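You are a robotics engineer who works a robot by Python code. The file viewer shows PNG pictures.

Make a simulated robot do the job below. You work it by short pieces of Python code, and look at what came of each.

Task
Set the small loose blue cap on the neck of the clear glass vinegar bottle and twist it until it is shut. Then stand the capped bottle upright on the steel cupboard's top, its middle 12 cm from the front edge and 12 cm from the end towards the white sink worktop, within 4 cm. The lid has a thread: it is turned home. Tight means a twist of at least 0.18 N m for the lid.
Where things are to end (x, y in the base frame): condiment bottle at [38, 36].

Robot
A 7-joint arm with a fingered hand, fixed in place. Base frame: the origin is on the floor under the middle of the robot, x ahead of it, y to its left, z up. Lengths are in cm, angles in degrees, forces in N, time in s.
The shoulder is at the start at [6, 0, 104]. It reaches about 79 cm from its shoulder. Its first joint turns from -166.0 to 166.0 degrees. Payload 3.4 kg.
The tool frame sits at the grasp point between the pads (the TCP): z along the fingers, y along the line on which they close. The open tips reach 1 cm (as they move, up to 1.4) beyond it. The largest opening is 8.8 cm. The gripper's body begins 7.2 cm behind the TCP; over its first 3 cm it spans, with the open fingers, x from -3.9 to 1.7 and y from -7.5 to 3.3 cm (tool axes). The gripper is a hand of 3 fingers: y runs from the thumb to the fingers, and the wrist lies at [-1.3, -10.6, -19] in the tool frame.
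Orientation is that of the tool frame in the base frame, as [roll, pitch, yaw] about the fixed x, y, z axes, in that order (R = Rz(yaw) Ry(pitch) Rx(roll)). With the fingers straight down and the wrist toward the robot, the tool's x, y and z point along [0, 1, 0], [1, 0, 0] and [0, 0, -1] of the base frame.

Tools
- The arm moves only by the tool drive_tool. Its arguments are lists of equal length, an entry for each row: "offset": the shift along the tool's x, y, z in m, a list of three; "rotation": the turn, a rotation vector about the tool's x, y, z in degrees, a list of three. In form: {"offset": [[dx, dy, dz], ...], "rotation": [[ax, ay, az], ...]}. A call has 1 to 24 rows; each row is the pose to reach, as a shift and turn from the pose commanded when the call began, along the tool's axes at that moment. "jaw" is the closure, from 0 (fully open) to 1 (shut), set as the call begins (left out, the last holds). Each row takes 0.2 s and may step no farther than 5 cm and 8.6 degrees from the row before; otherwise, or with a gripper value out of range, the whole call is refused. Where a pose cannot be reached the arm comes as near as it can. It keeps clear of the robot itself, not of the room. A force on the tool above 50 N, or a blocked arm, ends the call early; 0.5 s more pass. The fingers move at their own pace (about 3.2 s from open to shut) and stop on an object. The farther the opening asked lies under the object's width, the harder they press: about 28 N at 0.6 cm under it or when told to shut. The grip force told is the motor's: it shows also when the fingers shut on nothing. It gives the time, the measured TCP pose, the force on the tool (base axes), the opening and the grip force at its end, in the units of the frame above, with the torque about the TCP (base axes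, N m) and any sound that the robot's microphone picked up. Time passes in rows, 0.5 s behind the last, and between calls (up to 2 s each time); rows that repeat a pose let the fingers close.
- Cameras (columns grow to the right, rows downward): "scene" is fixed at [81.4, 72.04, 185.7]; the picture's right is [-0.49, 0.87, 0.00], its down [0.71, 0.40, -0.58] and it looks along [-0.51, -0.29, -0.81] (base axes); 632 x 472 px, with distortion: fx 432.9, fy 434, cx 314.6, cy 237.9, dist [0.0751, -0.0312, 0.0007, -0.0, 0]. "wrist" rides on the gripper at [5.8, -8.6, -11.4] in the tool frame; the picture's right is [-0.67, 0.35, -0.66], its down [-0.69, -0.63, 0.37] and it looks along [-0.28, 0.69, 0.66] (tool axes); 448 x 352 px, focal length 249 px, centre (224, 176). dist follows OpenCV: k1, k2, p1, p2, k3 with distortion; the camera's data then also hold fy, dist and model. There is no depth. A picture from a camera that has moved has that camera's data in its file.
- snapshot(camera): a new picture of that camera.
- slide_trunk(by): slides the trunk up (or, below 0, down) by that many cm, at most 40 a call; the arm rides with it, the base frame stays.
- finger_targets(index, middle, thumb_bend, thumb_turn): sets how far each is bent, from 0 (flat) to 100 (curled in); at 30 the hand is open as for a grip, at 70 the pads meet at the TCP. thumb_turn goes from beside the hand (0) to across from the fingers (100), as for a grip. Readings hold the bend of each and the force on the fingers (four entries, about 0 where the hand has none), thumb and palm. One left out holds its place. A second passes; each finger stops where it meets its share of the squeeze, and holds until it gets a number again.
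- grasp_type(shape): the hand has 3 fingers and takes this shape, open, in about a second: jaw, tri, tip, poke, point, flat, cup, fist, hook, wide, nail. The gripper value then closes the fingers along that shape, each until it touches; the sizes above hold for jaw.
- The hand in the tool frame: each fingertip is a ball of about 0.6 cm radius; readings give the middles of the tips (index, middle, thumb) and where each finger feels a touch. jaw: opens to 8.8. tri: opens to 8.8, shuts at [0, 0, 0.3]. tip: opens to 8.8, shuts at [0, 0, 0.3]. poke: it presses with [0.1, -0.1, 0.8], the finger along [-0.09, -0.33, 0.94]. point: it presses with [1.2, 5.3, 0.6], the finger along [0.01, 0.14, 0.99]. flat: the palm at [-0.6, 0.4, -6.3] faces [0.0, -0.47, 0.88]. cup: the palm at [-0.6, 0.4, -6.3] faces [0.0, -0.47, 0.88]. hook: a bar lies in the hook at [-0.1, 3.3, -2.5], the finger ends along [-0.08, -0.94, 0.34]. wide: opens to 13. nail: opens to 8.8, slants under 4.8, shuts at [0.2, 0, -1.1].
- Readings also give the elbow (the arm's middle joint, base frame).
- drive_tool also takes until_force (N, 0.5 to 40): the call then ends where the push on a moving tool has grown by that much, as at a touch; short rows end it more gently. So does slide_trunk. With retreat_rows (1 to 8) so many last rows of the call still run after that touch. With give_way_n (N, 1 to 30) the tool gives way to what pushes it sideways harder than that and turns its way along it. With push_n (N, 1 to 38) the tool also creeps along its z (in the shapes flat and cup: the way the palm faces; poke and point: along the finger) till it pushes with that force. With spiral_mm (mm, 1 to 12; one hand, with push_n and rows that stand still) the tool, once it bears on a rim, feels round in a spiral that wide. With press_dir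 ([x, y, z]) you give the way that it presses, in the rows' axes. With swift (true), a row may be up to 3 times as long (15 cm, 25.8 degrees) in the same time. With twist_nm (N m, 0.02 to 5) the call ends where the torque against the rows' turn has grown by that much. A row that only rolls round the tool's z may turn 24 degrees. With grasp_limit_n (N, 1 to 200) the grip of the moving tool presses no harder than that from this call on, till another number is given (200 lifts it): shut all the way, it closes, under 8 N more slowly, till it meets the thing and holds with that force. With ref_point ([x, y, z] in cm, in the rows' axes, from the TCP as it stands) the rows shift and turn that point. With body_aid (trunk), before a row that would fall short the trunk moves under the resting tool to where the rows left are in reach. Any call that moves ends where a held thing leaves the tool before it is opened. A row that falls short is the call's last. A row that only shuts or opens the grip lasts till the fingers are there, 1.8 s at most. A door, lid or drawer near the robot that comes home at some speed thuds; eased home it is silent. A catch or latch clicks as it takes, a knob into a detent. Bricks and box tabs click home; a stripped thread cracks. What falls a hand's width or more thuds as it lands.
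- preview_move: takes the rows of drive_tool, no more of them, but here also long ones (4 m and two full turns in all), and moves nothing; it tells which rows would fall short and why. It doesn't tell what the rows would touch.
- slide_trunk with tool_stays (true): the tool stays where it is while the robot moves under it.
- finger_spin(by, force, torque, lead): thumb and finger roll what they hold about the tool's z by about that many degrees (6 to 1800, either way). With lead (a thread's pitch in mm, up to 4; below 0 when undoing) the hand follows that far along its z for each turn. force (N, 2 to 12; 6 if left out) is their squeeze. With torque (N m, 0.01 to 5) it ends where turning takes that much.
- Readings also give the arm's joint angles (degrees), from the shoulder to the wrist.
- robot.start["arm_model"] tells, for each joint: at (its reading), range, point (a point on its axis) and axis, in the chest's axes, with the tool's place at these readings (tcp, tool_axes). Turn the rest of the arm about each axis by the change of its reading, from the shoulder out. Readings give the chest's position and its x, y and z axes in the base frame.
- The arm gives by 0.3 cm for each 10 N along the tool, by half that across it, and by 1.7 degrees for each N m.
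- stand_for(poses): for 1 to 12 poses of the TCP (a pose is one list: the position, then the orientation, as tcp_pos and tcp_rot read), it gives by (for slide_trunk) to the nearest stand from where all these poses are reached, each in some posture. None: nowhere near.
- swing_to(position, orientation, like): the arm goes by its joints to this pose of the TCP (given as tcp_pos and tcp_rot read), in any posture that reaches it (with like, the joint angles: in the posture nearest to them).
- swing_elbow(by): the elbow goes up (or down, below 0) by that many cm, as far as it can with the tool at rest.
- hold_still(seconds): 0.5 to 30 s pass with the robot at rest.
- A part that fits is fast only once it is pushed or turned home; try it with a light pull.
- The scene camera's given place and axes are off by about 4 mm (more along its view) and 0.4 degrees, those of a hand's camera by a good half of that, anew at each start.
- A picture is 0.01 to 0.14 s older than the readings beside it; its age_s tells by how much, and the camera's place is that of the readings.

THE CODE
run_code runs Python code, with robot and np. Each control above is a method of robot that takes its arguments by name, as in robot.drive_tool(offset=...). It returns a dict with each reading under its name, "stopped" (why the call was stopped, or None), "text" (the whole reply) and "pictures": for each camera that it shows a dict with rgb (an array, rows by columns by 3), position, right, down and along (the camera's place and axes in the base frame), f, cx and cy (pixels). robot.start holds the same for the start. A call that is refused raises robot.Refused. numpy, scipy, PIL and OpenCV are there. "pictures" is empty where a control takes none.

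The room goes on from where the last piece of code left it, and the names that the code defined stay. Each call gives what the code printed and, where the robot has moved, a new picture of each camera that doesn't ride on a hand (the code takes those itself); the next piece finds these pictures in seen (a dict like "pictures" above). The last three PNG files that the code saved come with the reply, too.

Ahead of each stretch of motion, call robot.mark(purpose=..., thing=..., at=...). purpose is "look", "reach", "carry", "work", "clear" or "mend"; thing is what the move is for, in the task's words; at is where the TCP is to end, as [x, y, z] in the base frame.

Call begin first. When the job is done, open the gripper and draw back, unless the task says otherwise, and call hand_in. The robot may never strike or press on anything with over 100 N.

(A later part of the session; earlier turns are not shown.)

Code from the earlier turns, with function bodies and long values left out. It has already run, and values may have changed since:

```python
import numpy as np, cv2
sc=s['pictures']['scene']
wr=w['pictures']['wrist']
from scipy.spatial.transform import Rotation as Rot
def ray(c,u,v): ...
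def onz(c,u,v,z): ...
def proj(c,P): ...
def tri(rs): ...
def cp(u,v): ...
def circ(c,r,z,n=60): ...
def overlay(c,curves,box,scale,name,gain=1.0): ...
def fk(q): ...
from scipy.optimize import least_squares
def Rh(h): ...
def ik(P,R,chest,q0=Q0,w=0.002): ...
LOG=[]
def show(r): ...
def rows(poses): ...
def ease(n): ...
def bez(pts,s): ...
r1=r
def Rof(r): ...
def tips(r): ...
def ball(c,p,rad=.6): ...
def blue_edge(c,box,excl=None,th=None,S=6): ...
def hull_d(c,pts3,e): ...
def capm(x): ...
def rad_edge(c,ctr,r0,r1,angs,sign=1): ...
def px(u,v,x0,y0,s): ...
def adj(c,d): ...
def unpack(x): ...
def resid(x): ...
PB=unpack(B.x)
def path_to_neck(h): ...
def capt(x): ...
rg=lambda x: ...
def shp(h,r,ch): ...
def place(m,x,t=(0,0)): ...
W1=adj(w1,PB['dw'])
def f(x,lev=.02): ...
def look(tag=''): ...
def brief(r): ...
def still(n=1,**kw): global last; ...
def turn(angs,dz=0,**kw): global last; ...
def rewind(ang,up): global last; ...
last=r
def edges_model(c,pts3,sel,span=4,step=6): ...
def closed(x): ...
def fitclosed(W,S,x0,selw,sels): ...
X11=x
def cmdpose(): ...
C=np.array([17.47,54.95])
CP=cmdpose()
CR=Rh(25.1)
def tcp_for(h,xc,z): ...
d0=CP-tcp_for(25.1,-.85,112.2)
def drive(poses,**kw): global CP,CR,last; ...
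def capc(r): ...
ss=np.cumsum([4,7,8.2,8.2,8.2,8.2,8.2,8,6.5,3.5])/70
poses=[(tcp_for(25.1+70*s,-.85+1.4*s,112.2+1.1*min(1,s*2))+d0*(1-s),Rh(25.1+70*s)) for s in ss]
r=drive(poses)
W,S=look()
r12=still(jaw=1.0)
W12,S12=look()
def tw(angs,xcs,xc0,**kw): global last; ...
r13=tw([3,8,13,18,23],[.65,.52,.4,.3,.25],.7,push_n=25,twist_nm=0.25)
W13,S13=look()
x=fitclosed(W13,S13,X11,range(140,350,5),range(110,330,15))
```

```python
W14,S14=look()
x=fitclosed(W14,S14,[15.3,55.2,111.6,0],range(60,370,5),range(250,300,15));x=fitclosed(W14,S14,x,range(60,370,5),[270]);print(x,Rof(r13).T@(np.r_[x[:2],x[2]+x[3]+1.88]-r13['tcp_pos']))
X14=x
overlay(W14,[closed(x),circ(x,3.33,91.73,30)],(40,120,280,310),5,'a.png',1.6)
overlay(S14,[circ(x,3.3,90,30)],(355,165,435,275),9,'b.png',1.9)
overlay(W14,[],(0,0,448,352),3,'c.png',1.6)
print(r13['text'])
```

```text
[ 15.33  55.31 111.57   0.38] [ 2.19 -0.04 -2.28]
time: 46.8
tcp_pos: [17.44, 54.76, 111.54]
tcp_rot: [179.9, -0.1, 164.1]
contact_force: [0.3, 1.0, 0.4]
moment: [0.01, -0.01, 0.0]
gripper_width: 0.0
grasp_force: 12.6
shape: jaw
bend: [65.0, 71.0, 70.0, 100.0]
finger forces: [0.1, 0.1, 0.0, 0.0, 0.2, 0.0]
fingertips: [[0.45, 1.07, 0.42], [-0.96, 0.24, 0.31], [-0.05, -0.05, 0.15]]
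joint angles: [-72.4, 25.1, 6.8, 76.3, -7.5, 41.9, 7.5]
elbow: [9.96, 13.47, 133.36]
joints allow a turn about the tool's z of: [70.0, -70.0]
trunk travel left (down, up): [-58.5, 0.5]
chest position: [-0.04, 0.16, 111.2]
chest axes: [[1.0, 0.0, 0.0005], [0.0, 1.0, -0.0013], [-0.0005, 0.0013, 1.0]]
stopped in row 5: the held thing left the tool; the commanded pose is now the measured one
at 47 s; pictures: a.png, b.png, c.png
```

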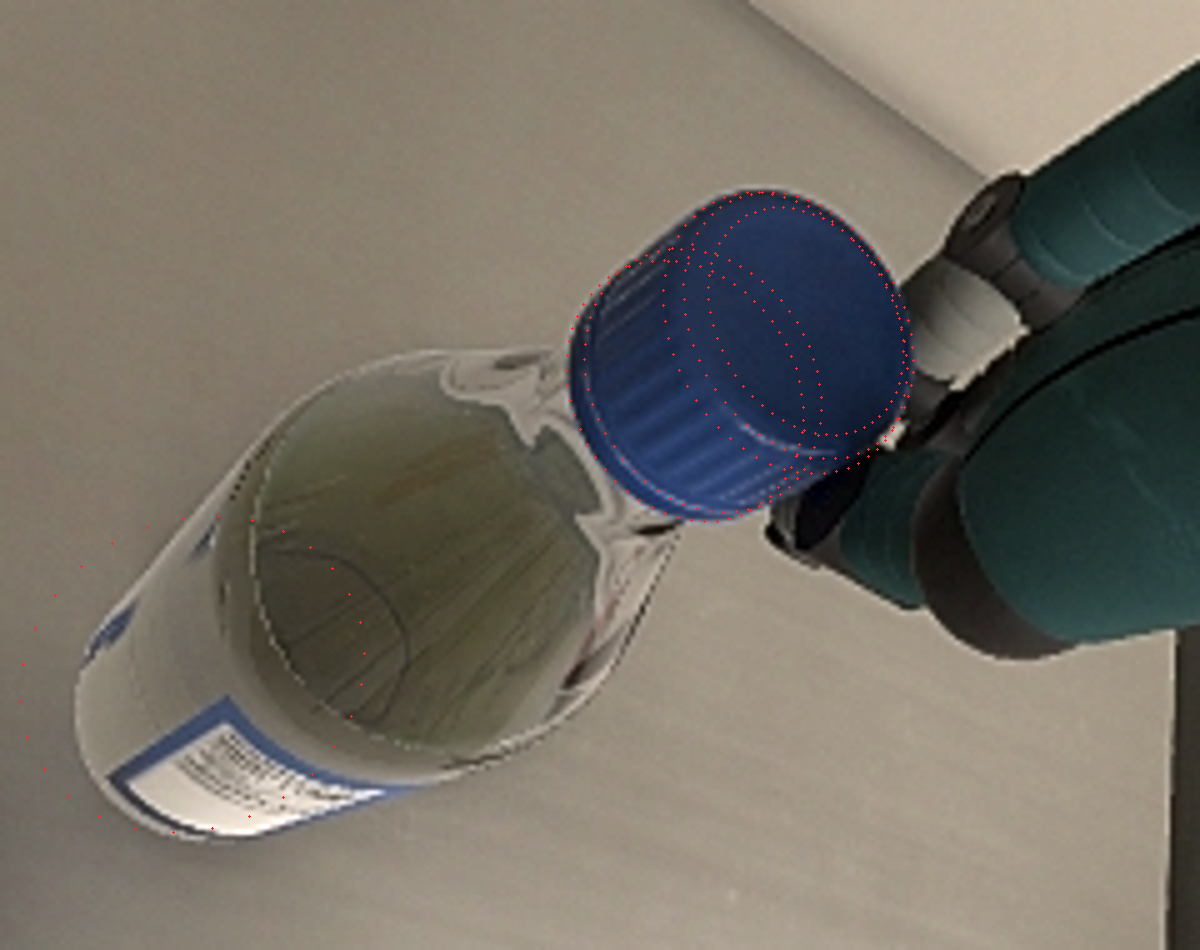

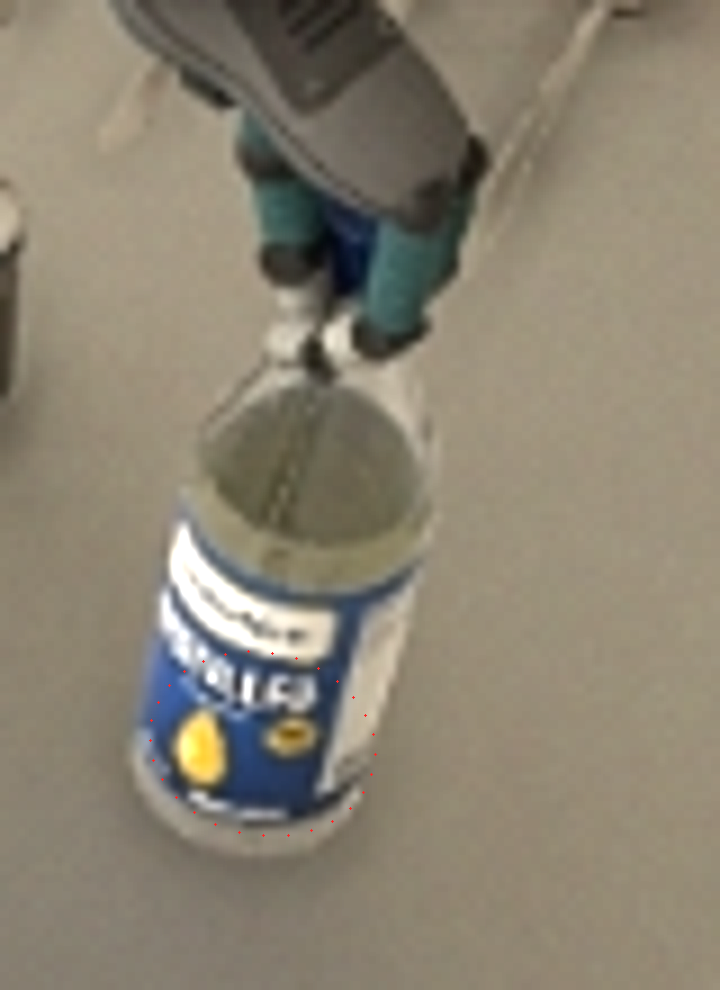

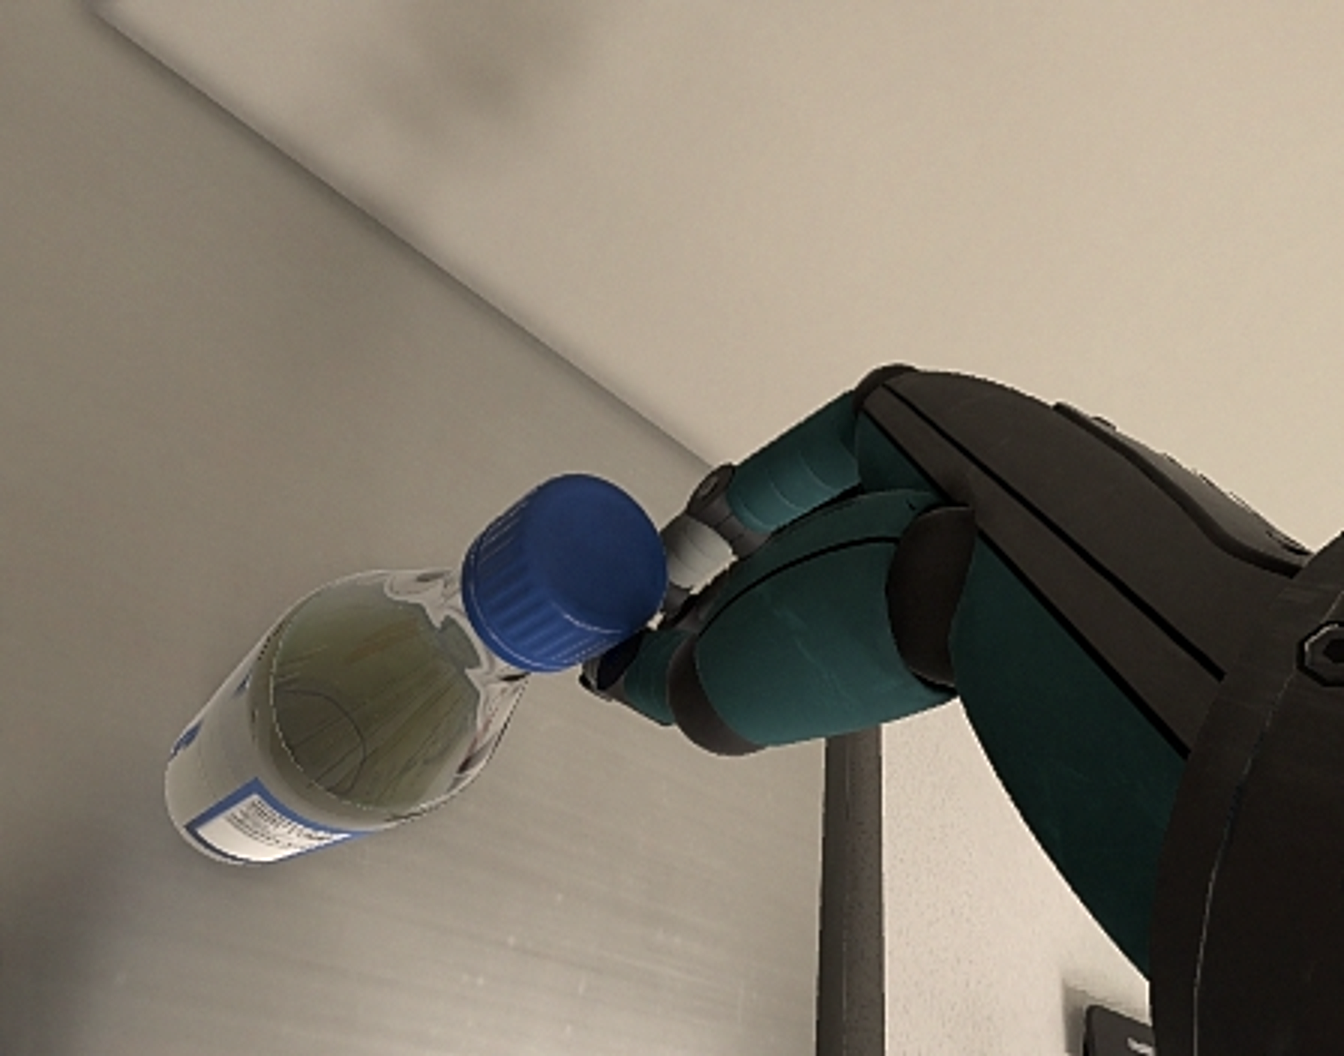

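```python
CP=cmdpose();CR=Rof(r13);print(CP)
pts=[CP+[.35,-.05,0],CP+[.75,-.1,0],CP+[1.15,-.15,.05],CP+[1.5,-.2,.4],CP+[1.7,-.2,1.4],CP+[1.7,-.2,2.9],CP+[1.5,-.1,4.3],CP+[1.2,0,5.0]]
robot.mark(purpose='mend',thing='small loose blue cap',at=[float(v) for v in pts[-1]])
r=drive([(p,CR) for p in pts],jaw=0.85)
r=robot.grasp_type(shape='flat');last=r;print(r['text']);r15=r
W15,S15=look()
overlay(W15,[ball(W15,p) for p in tips(r15)]+[ball(W15,np.array(r['tcp_pos'])+Rof(r)@[-.6,.4,-6.3],.2)],(0,0,448,352),3,'a.png',1.9)
overlay(S15,[circ([16.35,55.2],3.3,90,30)],(345,125,445,275),7,'b.png',1.9)
```

```text
[ 17.47  54.65 111.69]
time: 49.4 | tcp_pos: [18.82, 54.96, 116.4] | tcp_rot: [179.9, -0.1, 164.1] | contact_force: [-0.7, -0.7, 0.1] | moment: [0.02, -0.02, 0.01] | gripper_width: 1.45 | grasp_force: 0.1 | finger forces: [0.0, 0.0, 0.0, 0.0, 0.1, 0.0] | joints allow a turn about the tool's z of: [60.0, -50.0]
time: 50.3
tcp_pos: [18.82, 54.99, 116.42]
tcp_rot: [179.9, -0.1, 164.1]
contact_force: [-0.2, -0.1, -0.1]
moment: [0.0, 0.02, -0.03]
gripper_width: 8.04
grasp_force: 0.0
shape: flat
bend: [4.0, 3.0, 72.0, 19.0]
finger forces: [0.0, 0.0, 0.0, 0.0, 0.1, 0.0]
fingertips: [[0.88, 7.69, -1.62], [-0.92, 8.64, -1.33], [3.91, 4.41, -3.81]]
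joint angles: [-70.5, 25.9, 7.8, 66.2, -6.1, 51.1, 4.7]
elbow: [10.43, 13.8, 133.22]
trunk travel left (down, up): [-58.5, 0.5]
chest position: [-0.06, 0.16, 111.21]
chest axes: [[1.0, 0.0, 0.0007], [0.0, 1.0, -0.0014], [-0.0007, 0.0014, 1.0]]
at 50 s; pictures: scene, a.png, b.png
```

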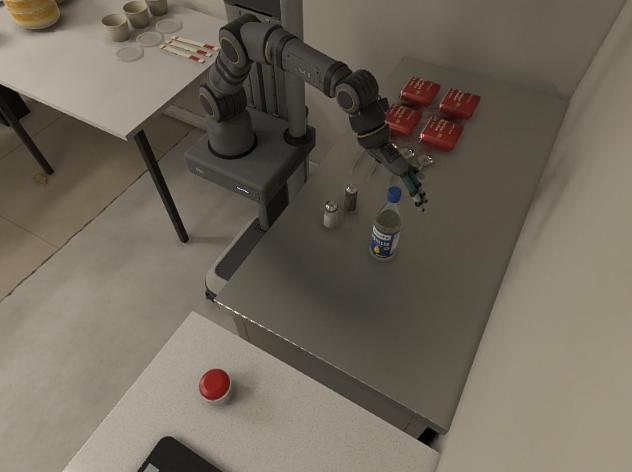

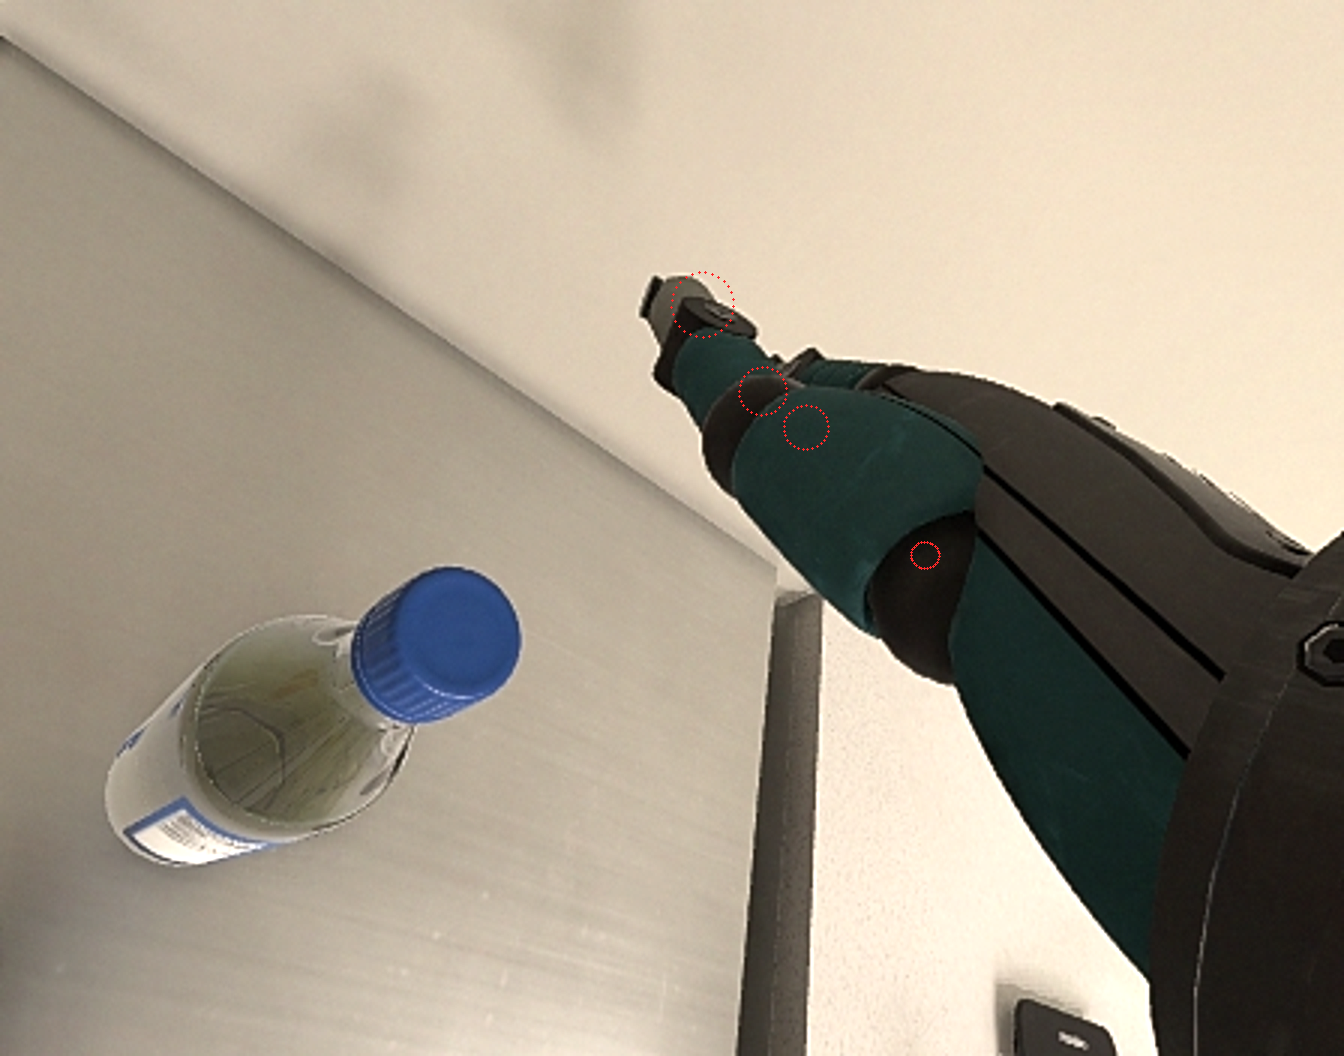

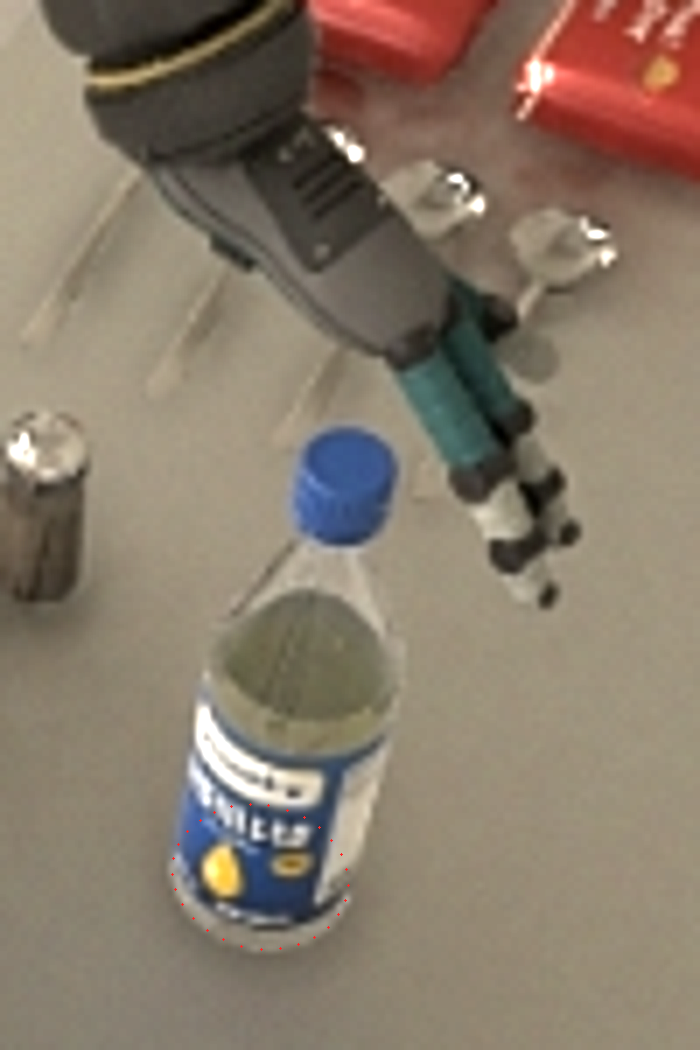

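```python
X15=fitclosed(W15,S15,[16.35,55.2,111.6,0],range(0,360,5),range(0,360,15));print(X15)
nP=np.array([0,-.47,.88]);nP/=np.linalg.norm(nP);lP=np.array([0,nP[2],-nP[1]]);PP=np.array([-.6,.4,-6.3])
def pc(dx,dl,r=1.55,dn=0):
    t=np.linspace(0,2*np.pi,50)[:,None];return PP+(dx+r*np.cos(t))*np.array([1,0,0])+(dl+r*np.sin(t))*lP+dn*nP
def tw2(r,P): return np.array(r['tcp_pos'])+P@Rof(r).T
Wr=adj(wr,PB['dw'])
def gam(c,g=.55):
    o=dict(c);o['rgb']=(255*(c['rgb']/255.)**g).astype(np.uint8);return o
overlay(gam(W1),[tw2(r1,pc(0,0))],(230,105,400,275),7,'a.png',1.3)
overlay(gam(W15),[tw2(r15,pc(0,0))],(200,80,370,250),7,'b.png',1.3)
S0=adj(sc,PB['ds'])
overlay(gam(S15),[tw2(r15,pc(0,0))],(355,125,435,215),12,'c.png',1.2)
```

```text
[ 16.47  55.34 111.61  -0.02]
at 50 s; pictures: a.png, b.png, c.png
```

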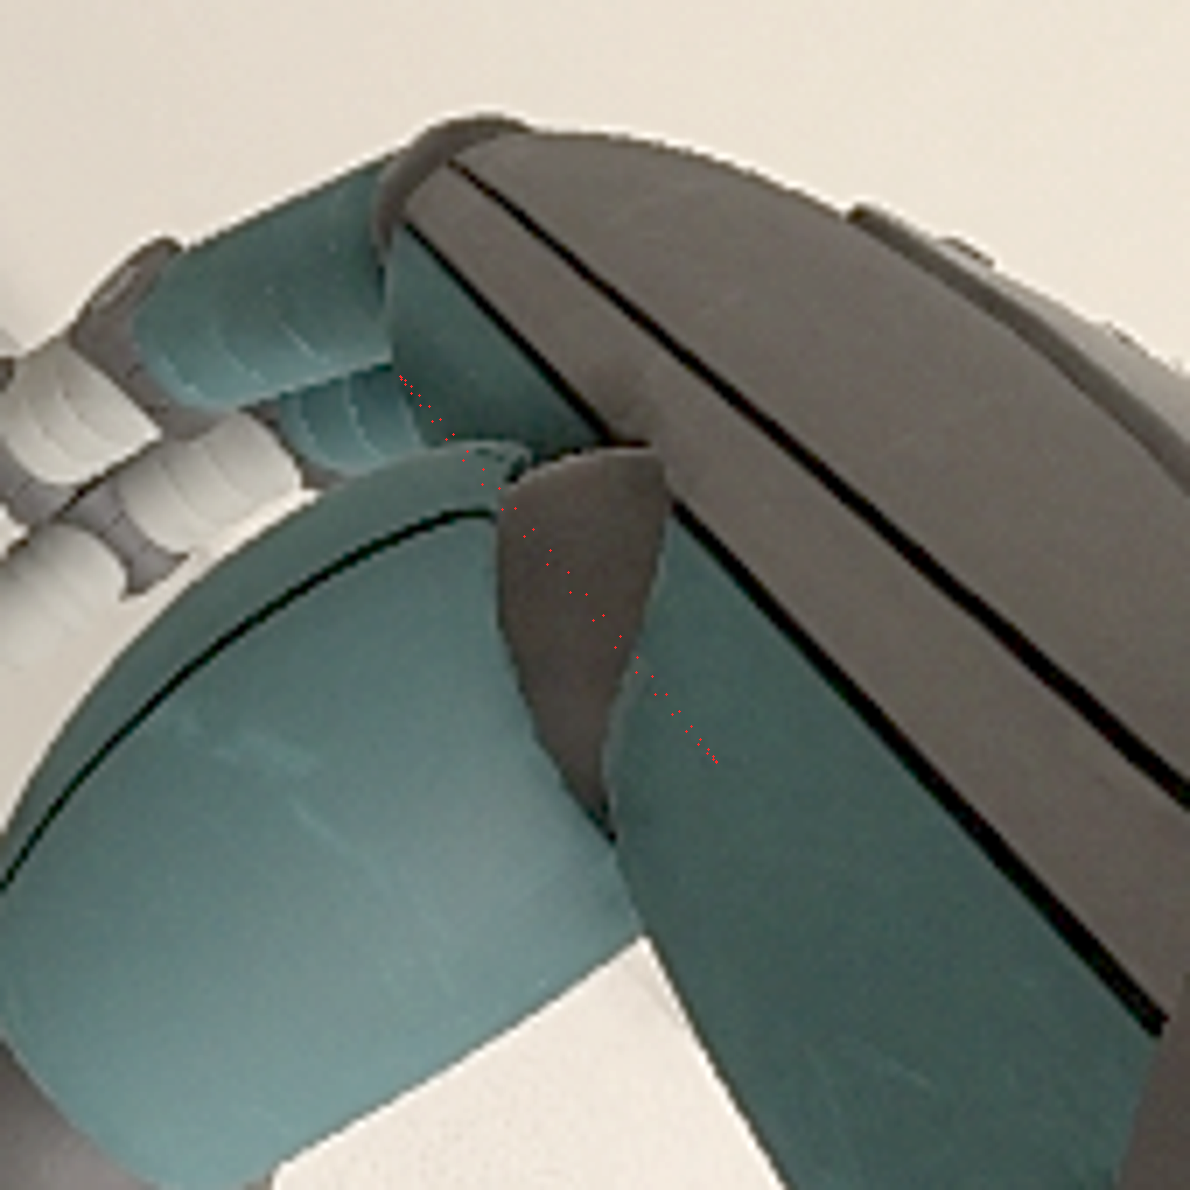

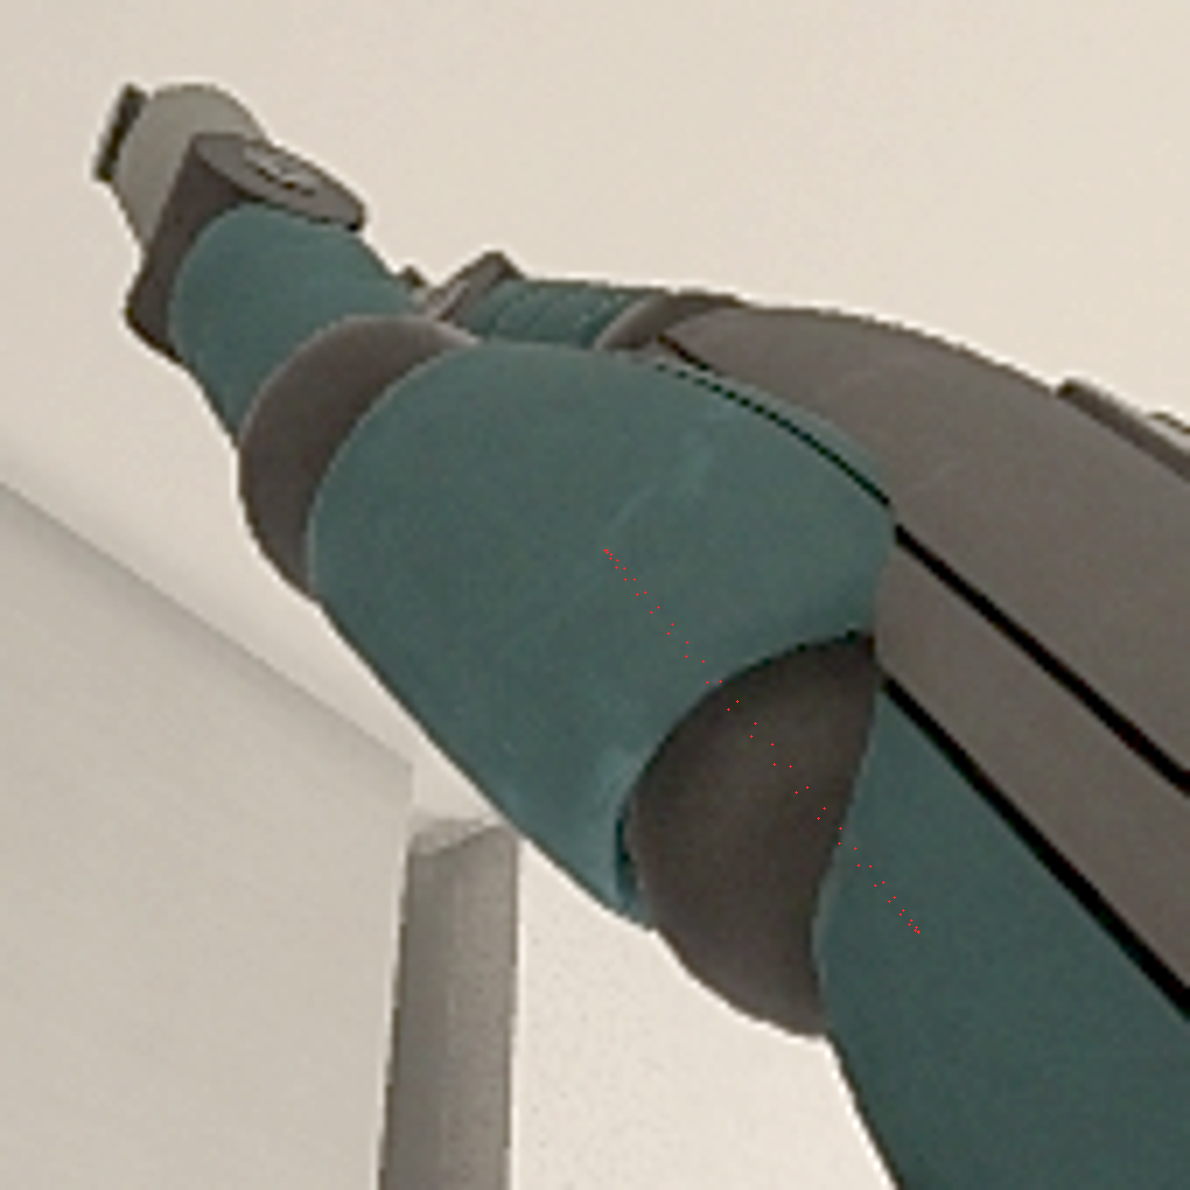

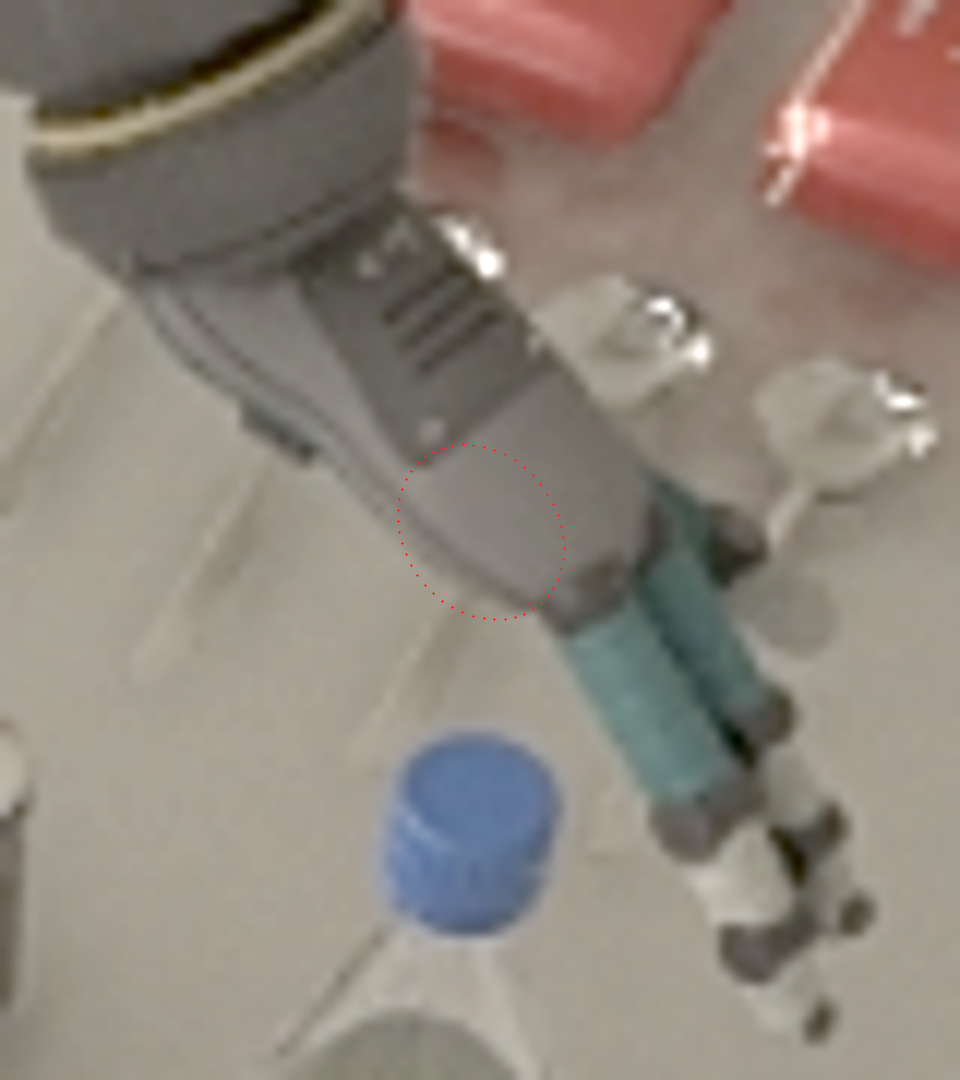

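```python
C=X15[:2].copy();ZC=113.48
AL=np.degrees(np.arctan2(.47,.88));PC=PP+np.array([-.15,0,0])+.15*lP
def Rp(h,a=AL): return Rh(h)@Rot.from_euler('x',-a,degrees=True).as_matrix()
CP=cmdpose();CR=Rh(74.1);print(CP)
p0=CP+CR@PC
poses=[]
for s in ease(10):
    R=Rp(74.1+(100-74.1)*s,AL*s);p=bez([p0,np.r_[C,120],np.r_[C,ZC+1.8]],s);poses.append((p-R@PC,R))
chk=poses+[(np.r_[C,ZC-1.2]-Rp(h)@PC,Rp(h)) for h in (100,80,60,40,25)]
print(robot.preview_move(**rows(chk))['text'])
robot.mark(purpose='reach',thing='small loose blue cap',at=[float(v) for v in np.r_[C,ZC]-Rp(100)@PC])
r=drive(poses)
def palm(r): return np.array(r['tcp_pos'])+Rof(r)@PC
print('palm',palm(r))
assert not r['stopped']
err=np.r_[C-palm(r)[:2],0]*.7;P0=CP.copy()
r16=drive([(P0+err+[0,0,-d],CR) for d in (.4,.8,1.1,1.35,1.55,1.7,1.85,2.0,2.15,2.3,2.45)],until_force=3)
print('palm',palm(r16))
W16,S16=look()
overlay(gam(W16),[closed(X15)],(150,80,400,352),4,'a.png',1.3)
```

```text
[ 18.81  54.8  116.57]
every row is in reach
fingertips at the last pose, as now bent (base frame): [[23.5, 60.5, 111.6], [25.1, 59.2, 111.7], [18.7, 61.5, 112.0]]
time: 52.9 | tcp_pos: [15.25, 57.7, 109.59] | tcp_rot: [151.7, -0.1, -170.3] | contact_force: [0.3, 0.6, -0.1] | moment: [0.0, -0.02, -0.01] | gripper_width: 8.04 | grasp_force: 0.0 | finger forces: [0.0, 0.1, 0.0, 0.1, 0.0, 0.0] | joints allow a turn about the tool's z of: [30.0, -80.0]
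palm [ 16.42  55.38 115.33]
time: 55.4 | tcp_pos: [15.48, 57.62, 107.61] | tcp_rot: [151.8, 0.0, -170.4] | contact_force: [-1.3, -0.6, 1.1] | moment: [-0.02, -0.06, -0.04] | gripper_width: 8.04 | grasp_force: 0.1 | finger forces: [0.1, 0.0, 0.1, 0.1, 2.0, 2.5] | touch: [-, -, [0.42, -0.02, -6.76]] | joints allow a turn about the tool's z of: [140.0, -80.0] | stopped in row 10: the force on the tool changed by as much as was asked; the commanded pose now lies on the row's line, as far along as the tool got
palm [ 16.63  55.31 113.35]
at 55 s; pictures: scene, b.png, a.png
```

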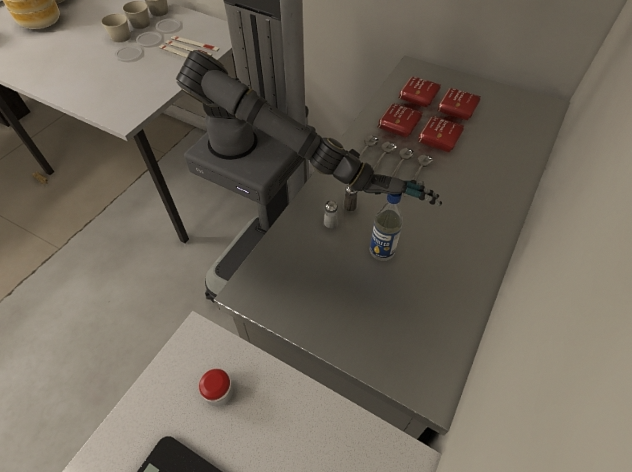

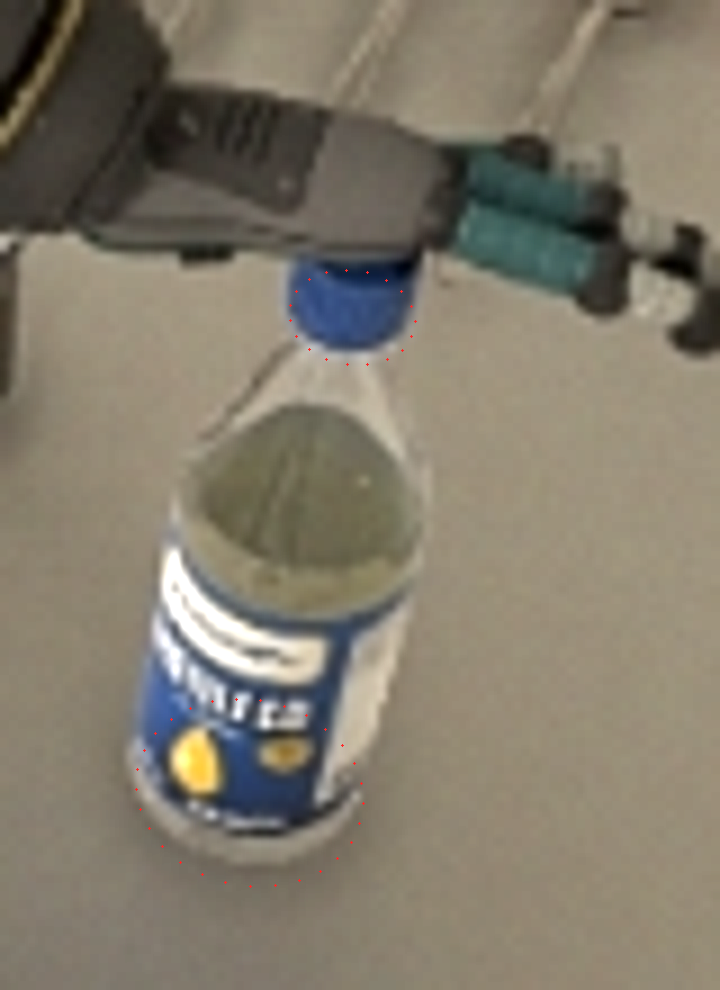

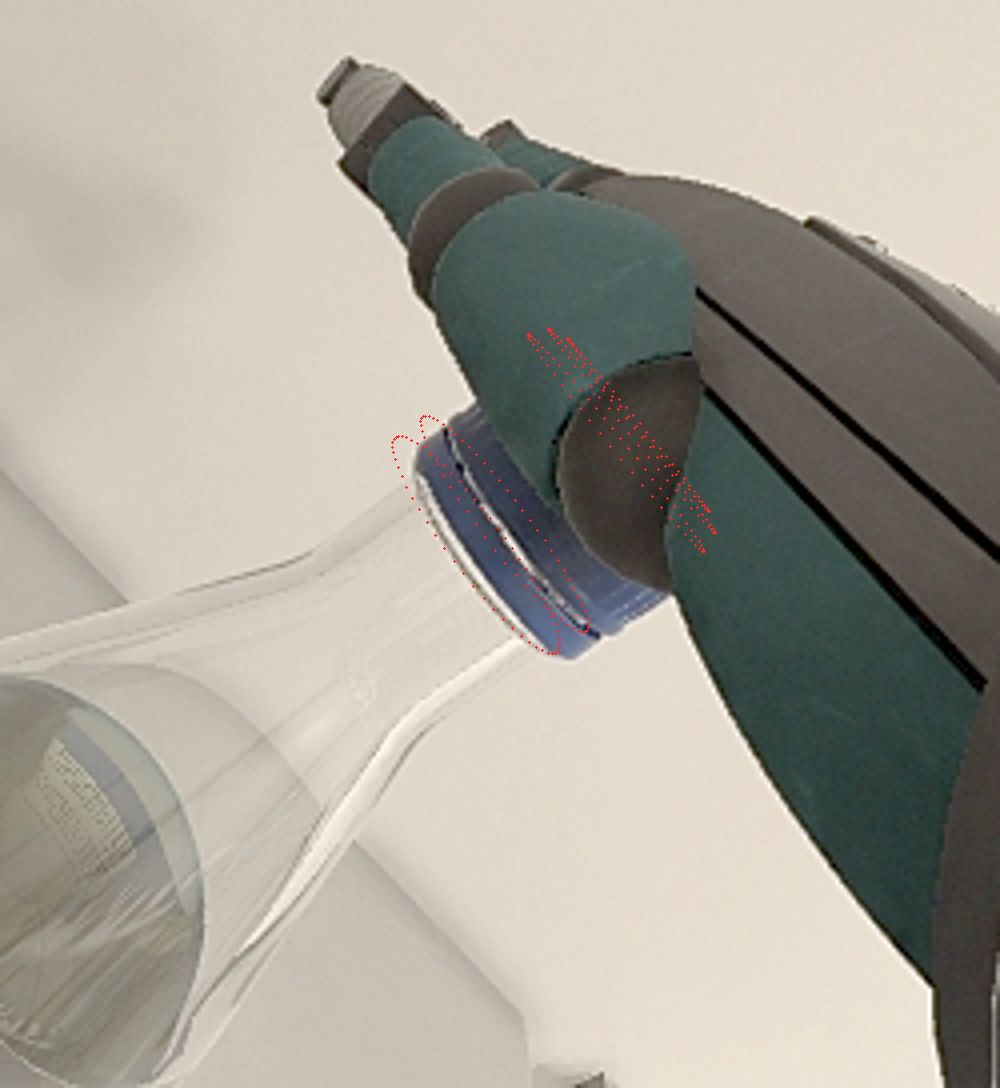

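```python
def ringm(x): return np.r_[circ(x,1.55,111.19+x[2]),circ(x,1.55,111.47+x[2])]
ew=np.array([px(u,v,150,80,4) for u,v in [(413,465),(422,440),(455,417),(545,655),(568,660),(592,644),(640,613)]])
es=edges_model(S16,closed([16.8,55.5,111.6,0]),range(0,190,12),2)
R_=least_squares(lambda x:np.r_[hull_d(W16,closed(np.r_[x[:2],111.6,x[2]]),ew),1.5*hull_d(S16,closed(np.r_[x[:2],111.6,x[2]]),es)],[16.8,55.4,0],loss='soft_l1');print(R_.x,R_.fun)
ct=Rof(r16).T@(np.r_[R_.x[:2],ZC+R_.x[2]]-r16['tcp_pos']);print(ct,(ct-PP)[0],(ct-PP)@lP,(ct-PP)@nP)
print(cmdpose(),r16['text'])
```

```text
[16.74 55.48  0.01] [-0.7  -0.04 -0.51  0.68 -0.52 -0.56 -0.22 -0.52 -0.38 -0.23 -0.48 -0.08
 -0.15  0.03  0.21  0.06  0.5   0.17  0.13 -0.25 -0.21 -0.19  0.09]
[-0.89  0.73 -6.28] -0.286987528094644 0.30031982253998674 -0.13637091124677073
[ 15.34  57.62 107.68] time: 55.4
tcp_pos: [15.48, 57.62, 107.61]
tcp_rot: [151.8, 0.0, -170.4]
contact_force: [-1.3, -0.6, 1.1]
moment: [-0.02, -0.06, -0.04]
gripper_width: 8.04
grasp_force: 0.1
shape: flat
bend: [1.0, 0.0, 32.0, 1.0]
finger forces: [0.1, 0.0, 0.1, 0.1, 2.0, 2.5]
fingertips: [[1.0, 8.04, -1.97], [-0.92, 8.92, -1.58], [3.28, 4.85, -3.89]]
touch: [-, -, [0.42, -0.02, -6.76]]
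joint angles: [-24.0, 41.4, 62.5, 97.9, 19.9, 1.7, -60.5]
elbow: [21.83, 10.45, 129.82]
joints allow a turn about the tool's z of: [140.0, -80.0]
trunk travel left (down, up): [-58.5, 0.5]
chest position: [-0.05, 0.13, 111.2]
chest axes: [[1.0, 0.0, 0.0007], [0.0, 1.0, -0.001], [-0.0007, 0.001, 1.0]]
stopped in row 10: the force on the tool changed by as much as was asked; the commanded pose now lies on the row's line, as far along as the tool got
at 55 s; pictures: scene
```

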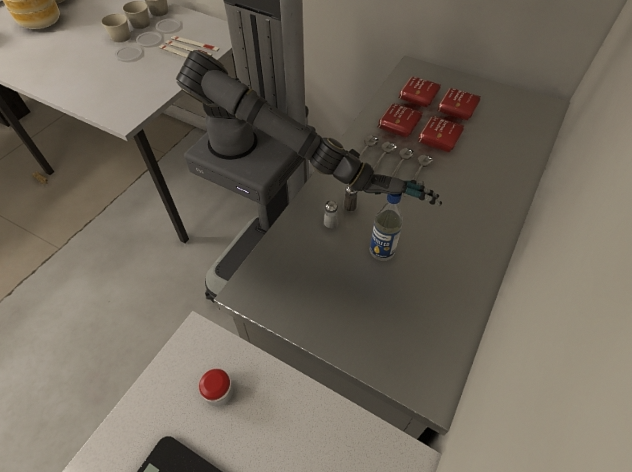

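```python
PC=PP+np.array([-.29,0,0])+.28*lP-.12*nP
robot.mark(purpose='work',thing='small loose blue cap',at=[float(v) for v in np.r_[C,ZC]-Rp(60)@PC])
sh=Rof(r16).T@np.array([-.17,-.12,0])/100;rc=np.array([-1.4,.5,.27])
fr=[.3,.6,.85,1,1,1]
r17=robot.drive_tool(offset=[list(map(float,sh))]*6,rotation=[list(map(float,rc*k)) for k in fr],ref_point=list(map(float,PC)),push_n=35);last=r17;brief(r17)
def wrench(r):
    F=np.array(r.get('mean force',r['contact_force']));M=np.array(r['moment'])-np.cross(Rof(r)@PC/100,F)
    print('palm',palm(r),'tilt',np.degrees(Rof(r)@nP)[:2],'F',F,'M@cap',M.round(3).tolist(),'CoP cm',np.array([-M[1],M[0]])/F[2]*100,'h',round(np.degrees(np.arctan2(*(Rof(r)@lP)[1::-1])),1))
wrench(r17)
W17,S17=look()
overlay(gam(W17),[closed(X15)],(150,80,400,352),4,'a.png',1.3)
```

```text
time: 57.3 | tcp_pos: [15.09, 57.38, 107.44] | tcp_rot: [151.5, -0.4, -170.5] | contact_force: [-1.3, 3.1, 33.9] | mean force: [-1.49, 3.73, 33.32] | moment: [-1.01, -0.27, -0.02] | gripper_width: 8.04 | grasp_force: 0.1 | finger forces: [0.1, 0.0, 0.0, 0.0, 0.9, 34.0] | touch: [-, -, [0.34, 0.11, -6.99]] | joints allow a turn about the tool's z of: [150.0, -90.0]
palm [ 16.4   55.19 113.28] tilt [-0.46  0.32] F [-1.49  3.73 33.32] M@cap [-0.063, 0.254, -0.036] CoP cm [-0.76 -0.19] h 99.5
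at 57 s; pictures: scene, b.png, a.png
```

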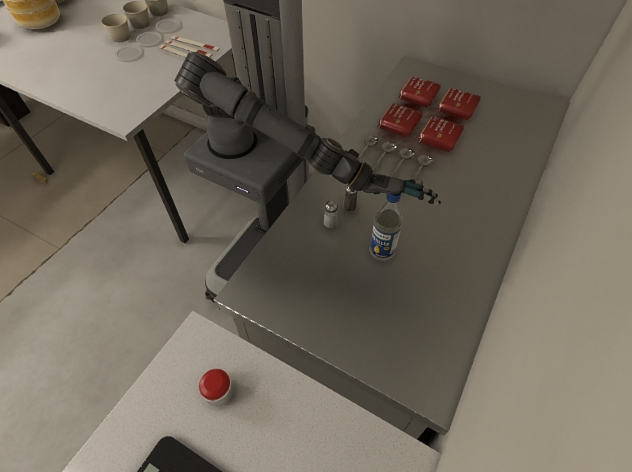

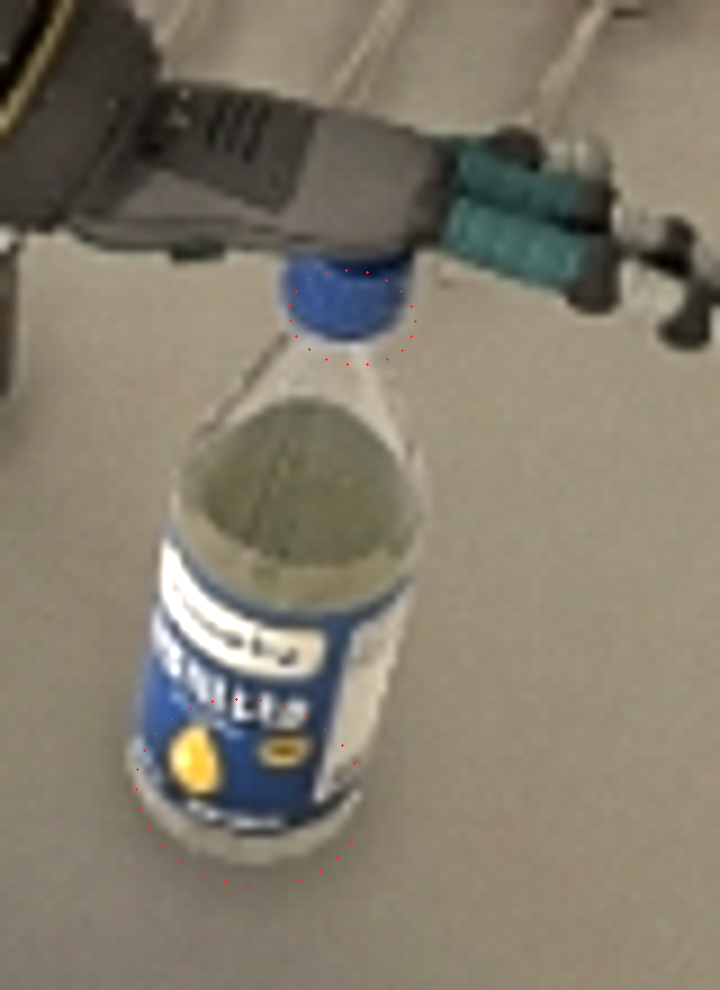

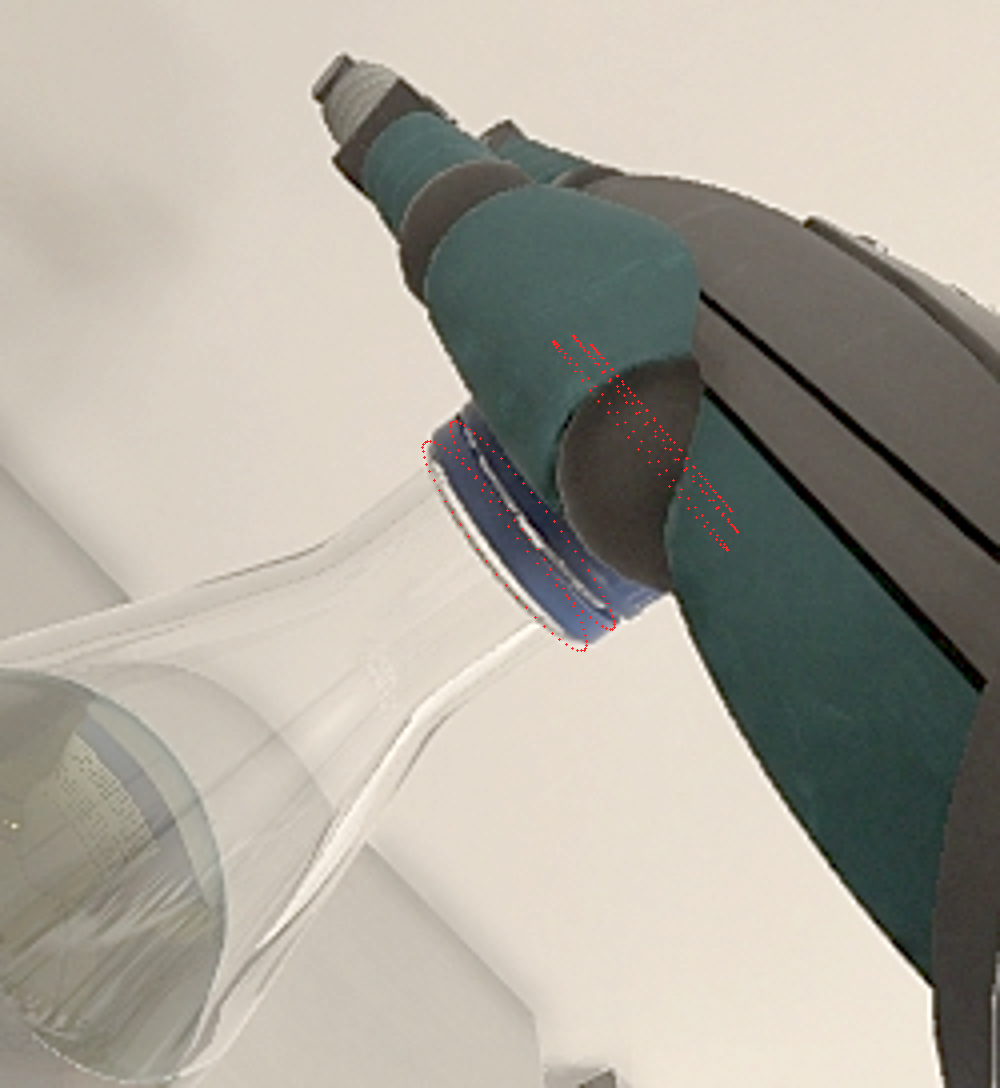

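```python
def ptwist(angs,shift=(0,0,0),tilt=(0,0,0),**kw):
    global last
    R=Rof(last);sh=R.T@np.array(shift)/100;tl=R.T@np.array(tilt)
    ax=Rot.from_rotvec(rc,degrees=True).inv().apply(nP)   # the vertical, in the commanded tool axes
    rot=[list(map(float,(Rot.from_rotvec(ax*a,degrees=True)*Rot.from_rotvec(tl,degrees=True)).as_rotvec(degrees=True))) for a in angs]
    r=robot.drive_tool(offset=[list(map(float,sh))]*len(angs),rotation=rot,ref_point=list(map(float,PC)),**kw);last=r;LOG.append(r);brief(r);wrench(r);print(r['joint angles']);return r
r18=ptwist([2,5,9,13,17,21,25,29,33],shift=(-.02,.14,0),push_n=37,twist_nm=0.4)
W18,S18=look()
overlay(gam(W18),[closed(X15)],(150,80,400,352),4,'a.png',1.3)
```

```text
time: 60.9 | tcp_pos: [16.4, 57.9, 107.49] | tcp_rot: [150.6, -0.4, 156.9] | contact_force: [-1.1, -2.2, 37.8] | moment: [-0.67, 0.19, 0.15] | gripper_width: 8.04 | grasp_force: 0.1 | finger forces: [0.0, 0.0, 0.0, 0.0, 0.0, 36.8] | joints allow a turn about the tool's z of: [110.0, -130.0]
palm [ 16.29  55.27 113.29] tilt [0.14 1.35] F [-1.1 -2.2 37.8] M@cap [0.198, 0.212, 0.177] CoP cm [-0.56  0.52] h 66.9
[-47.2, 30.0, 44.5, 102.1, 58.6, -30.9, -66.2]
at 61 s; pictures: scene, b.png, a.png
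```

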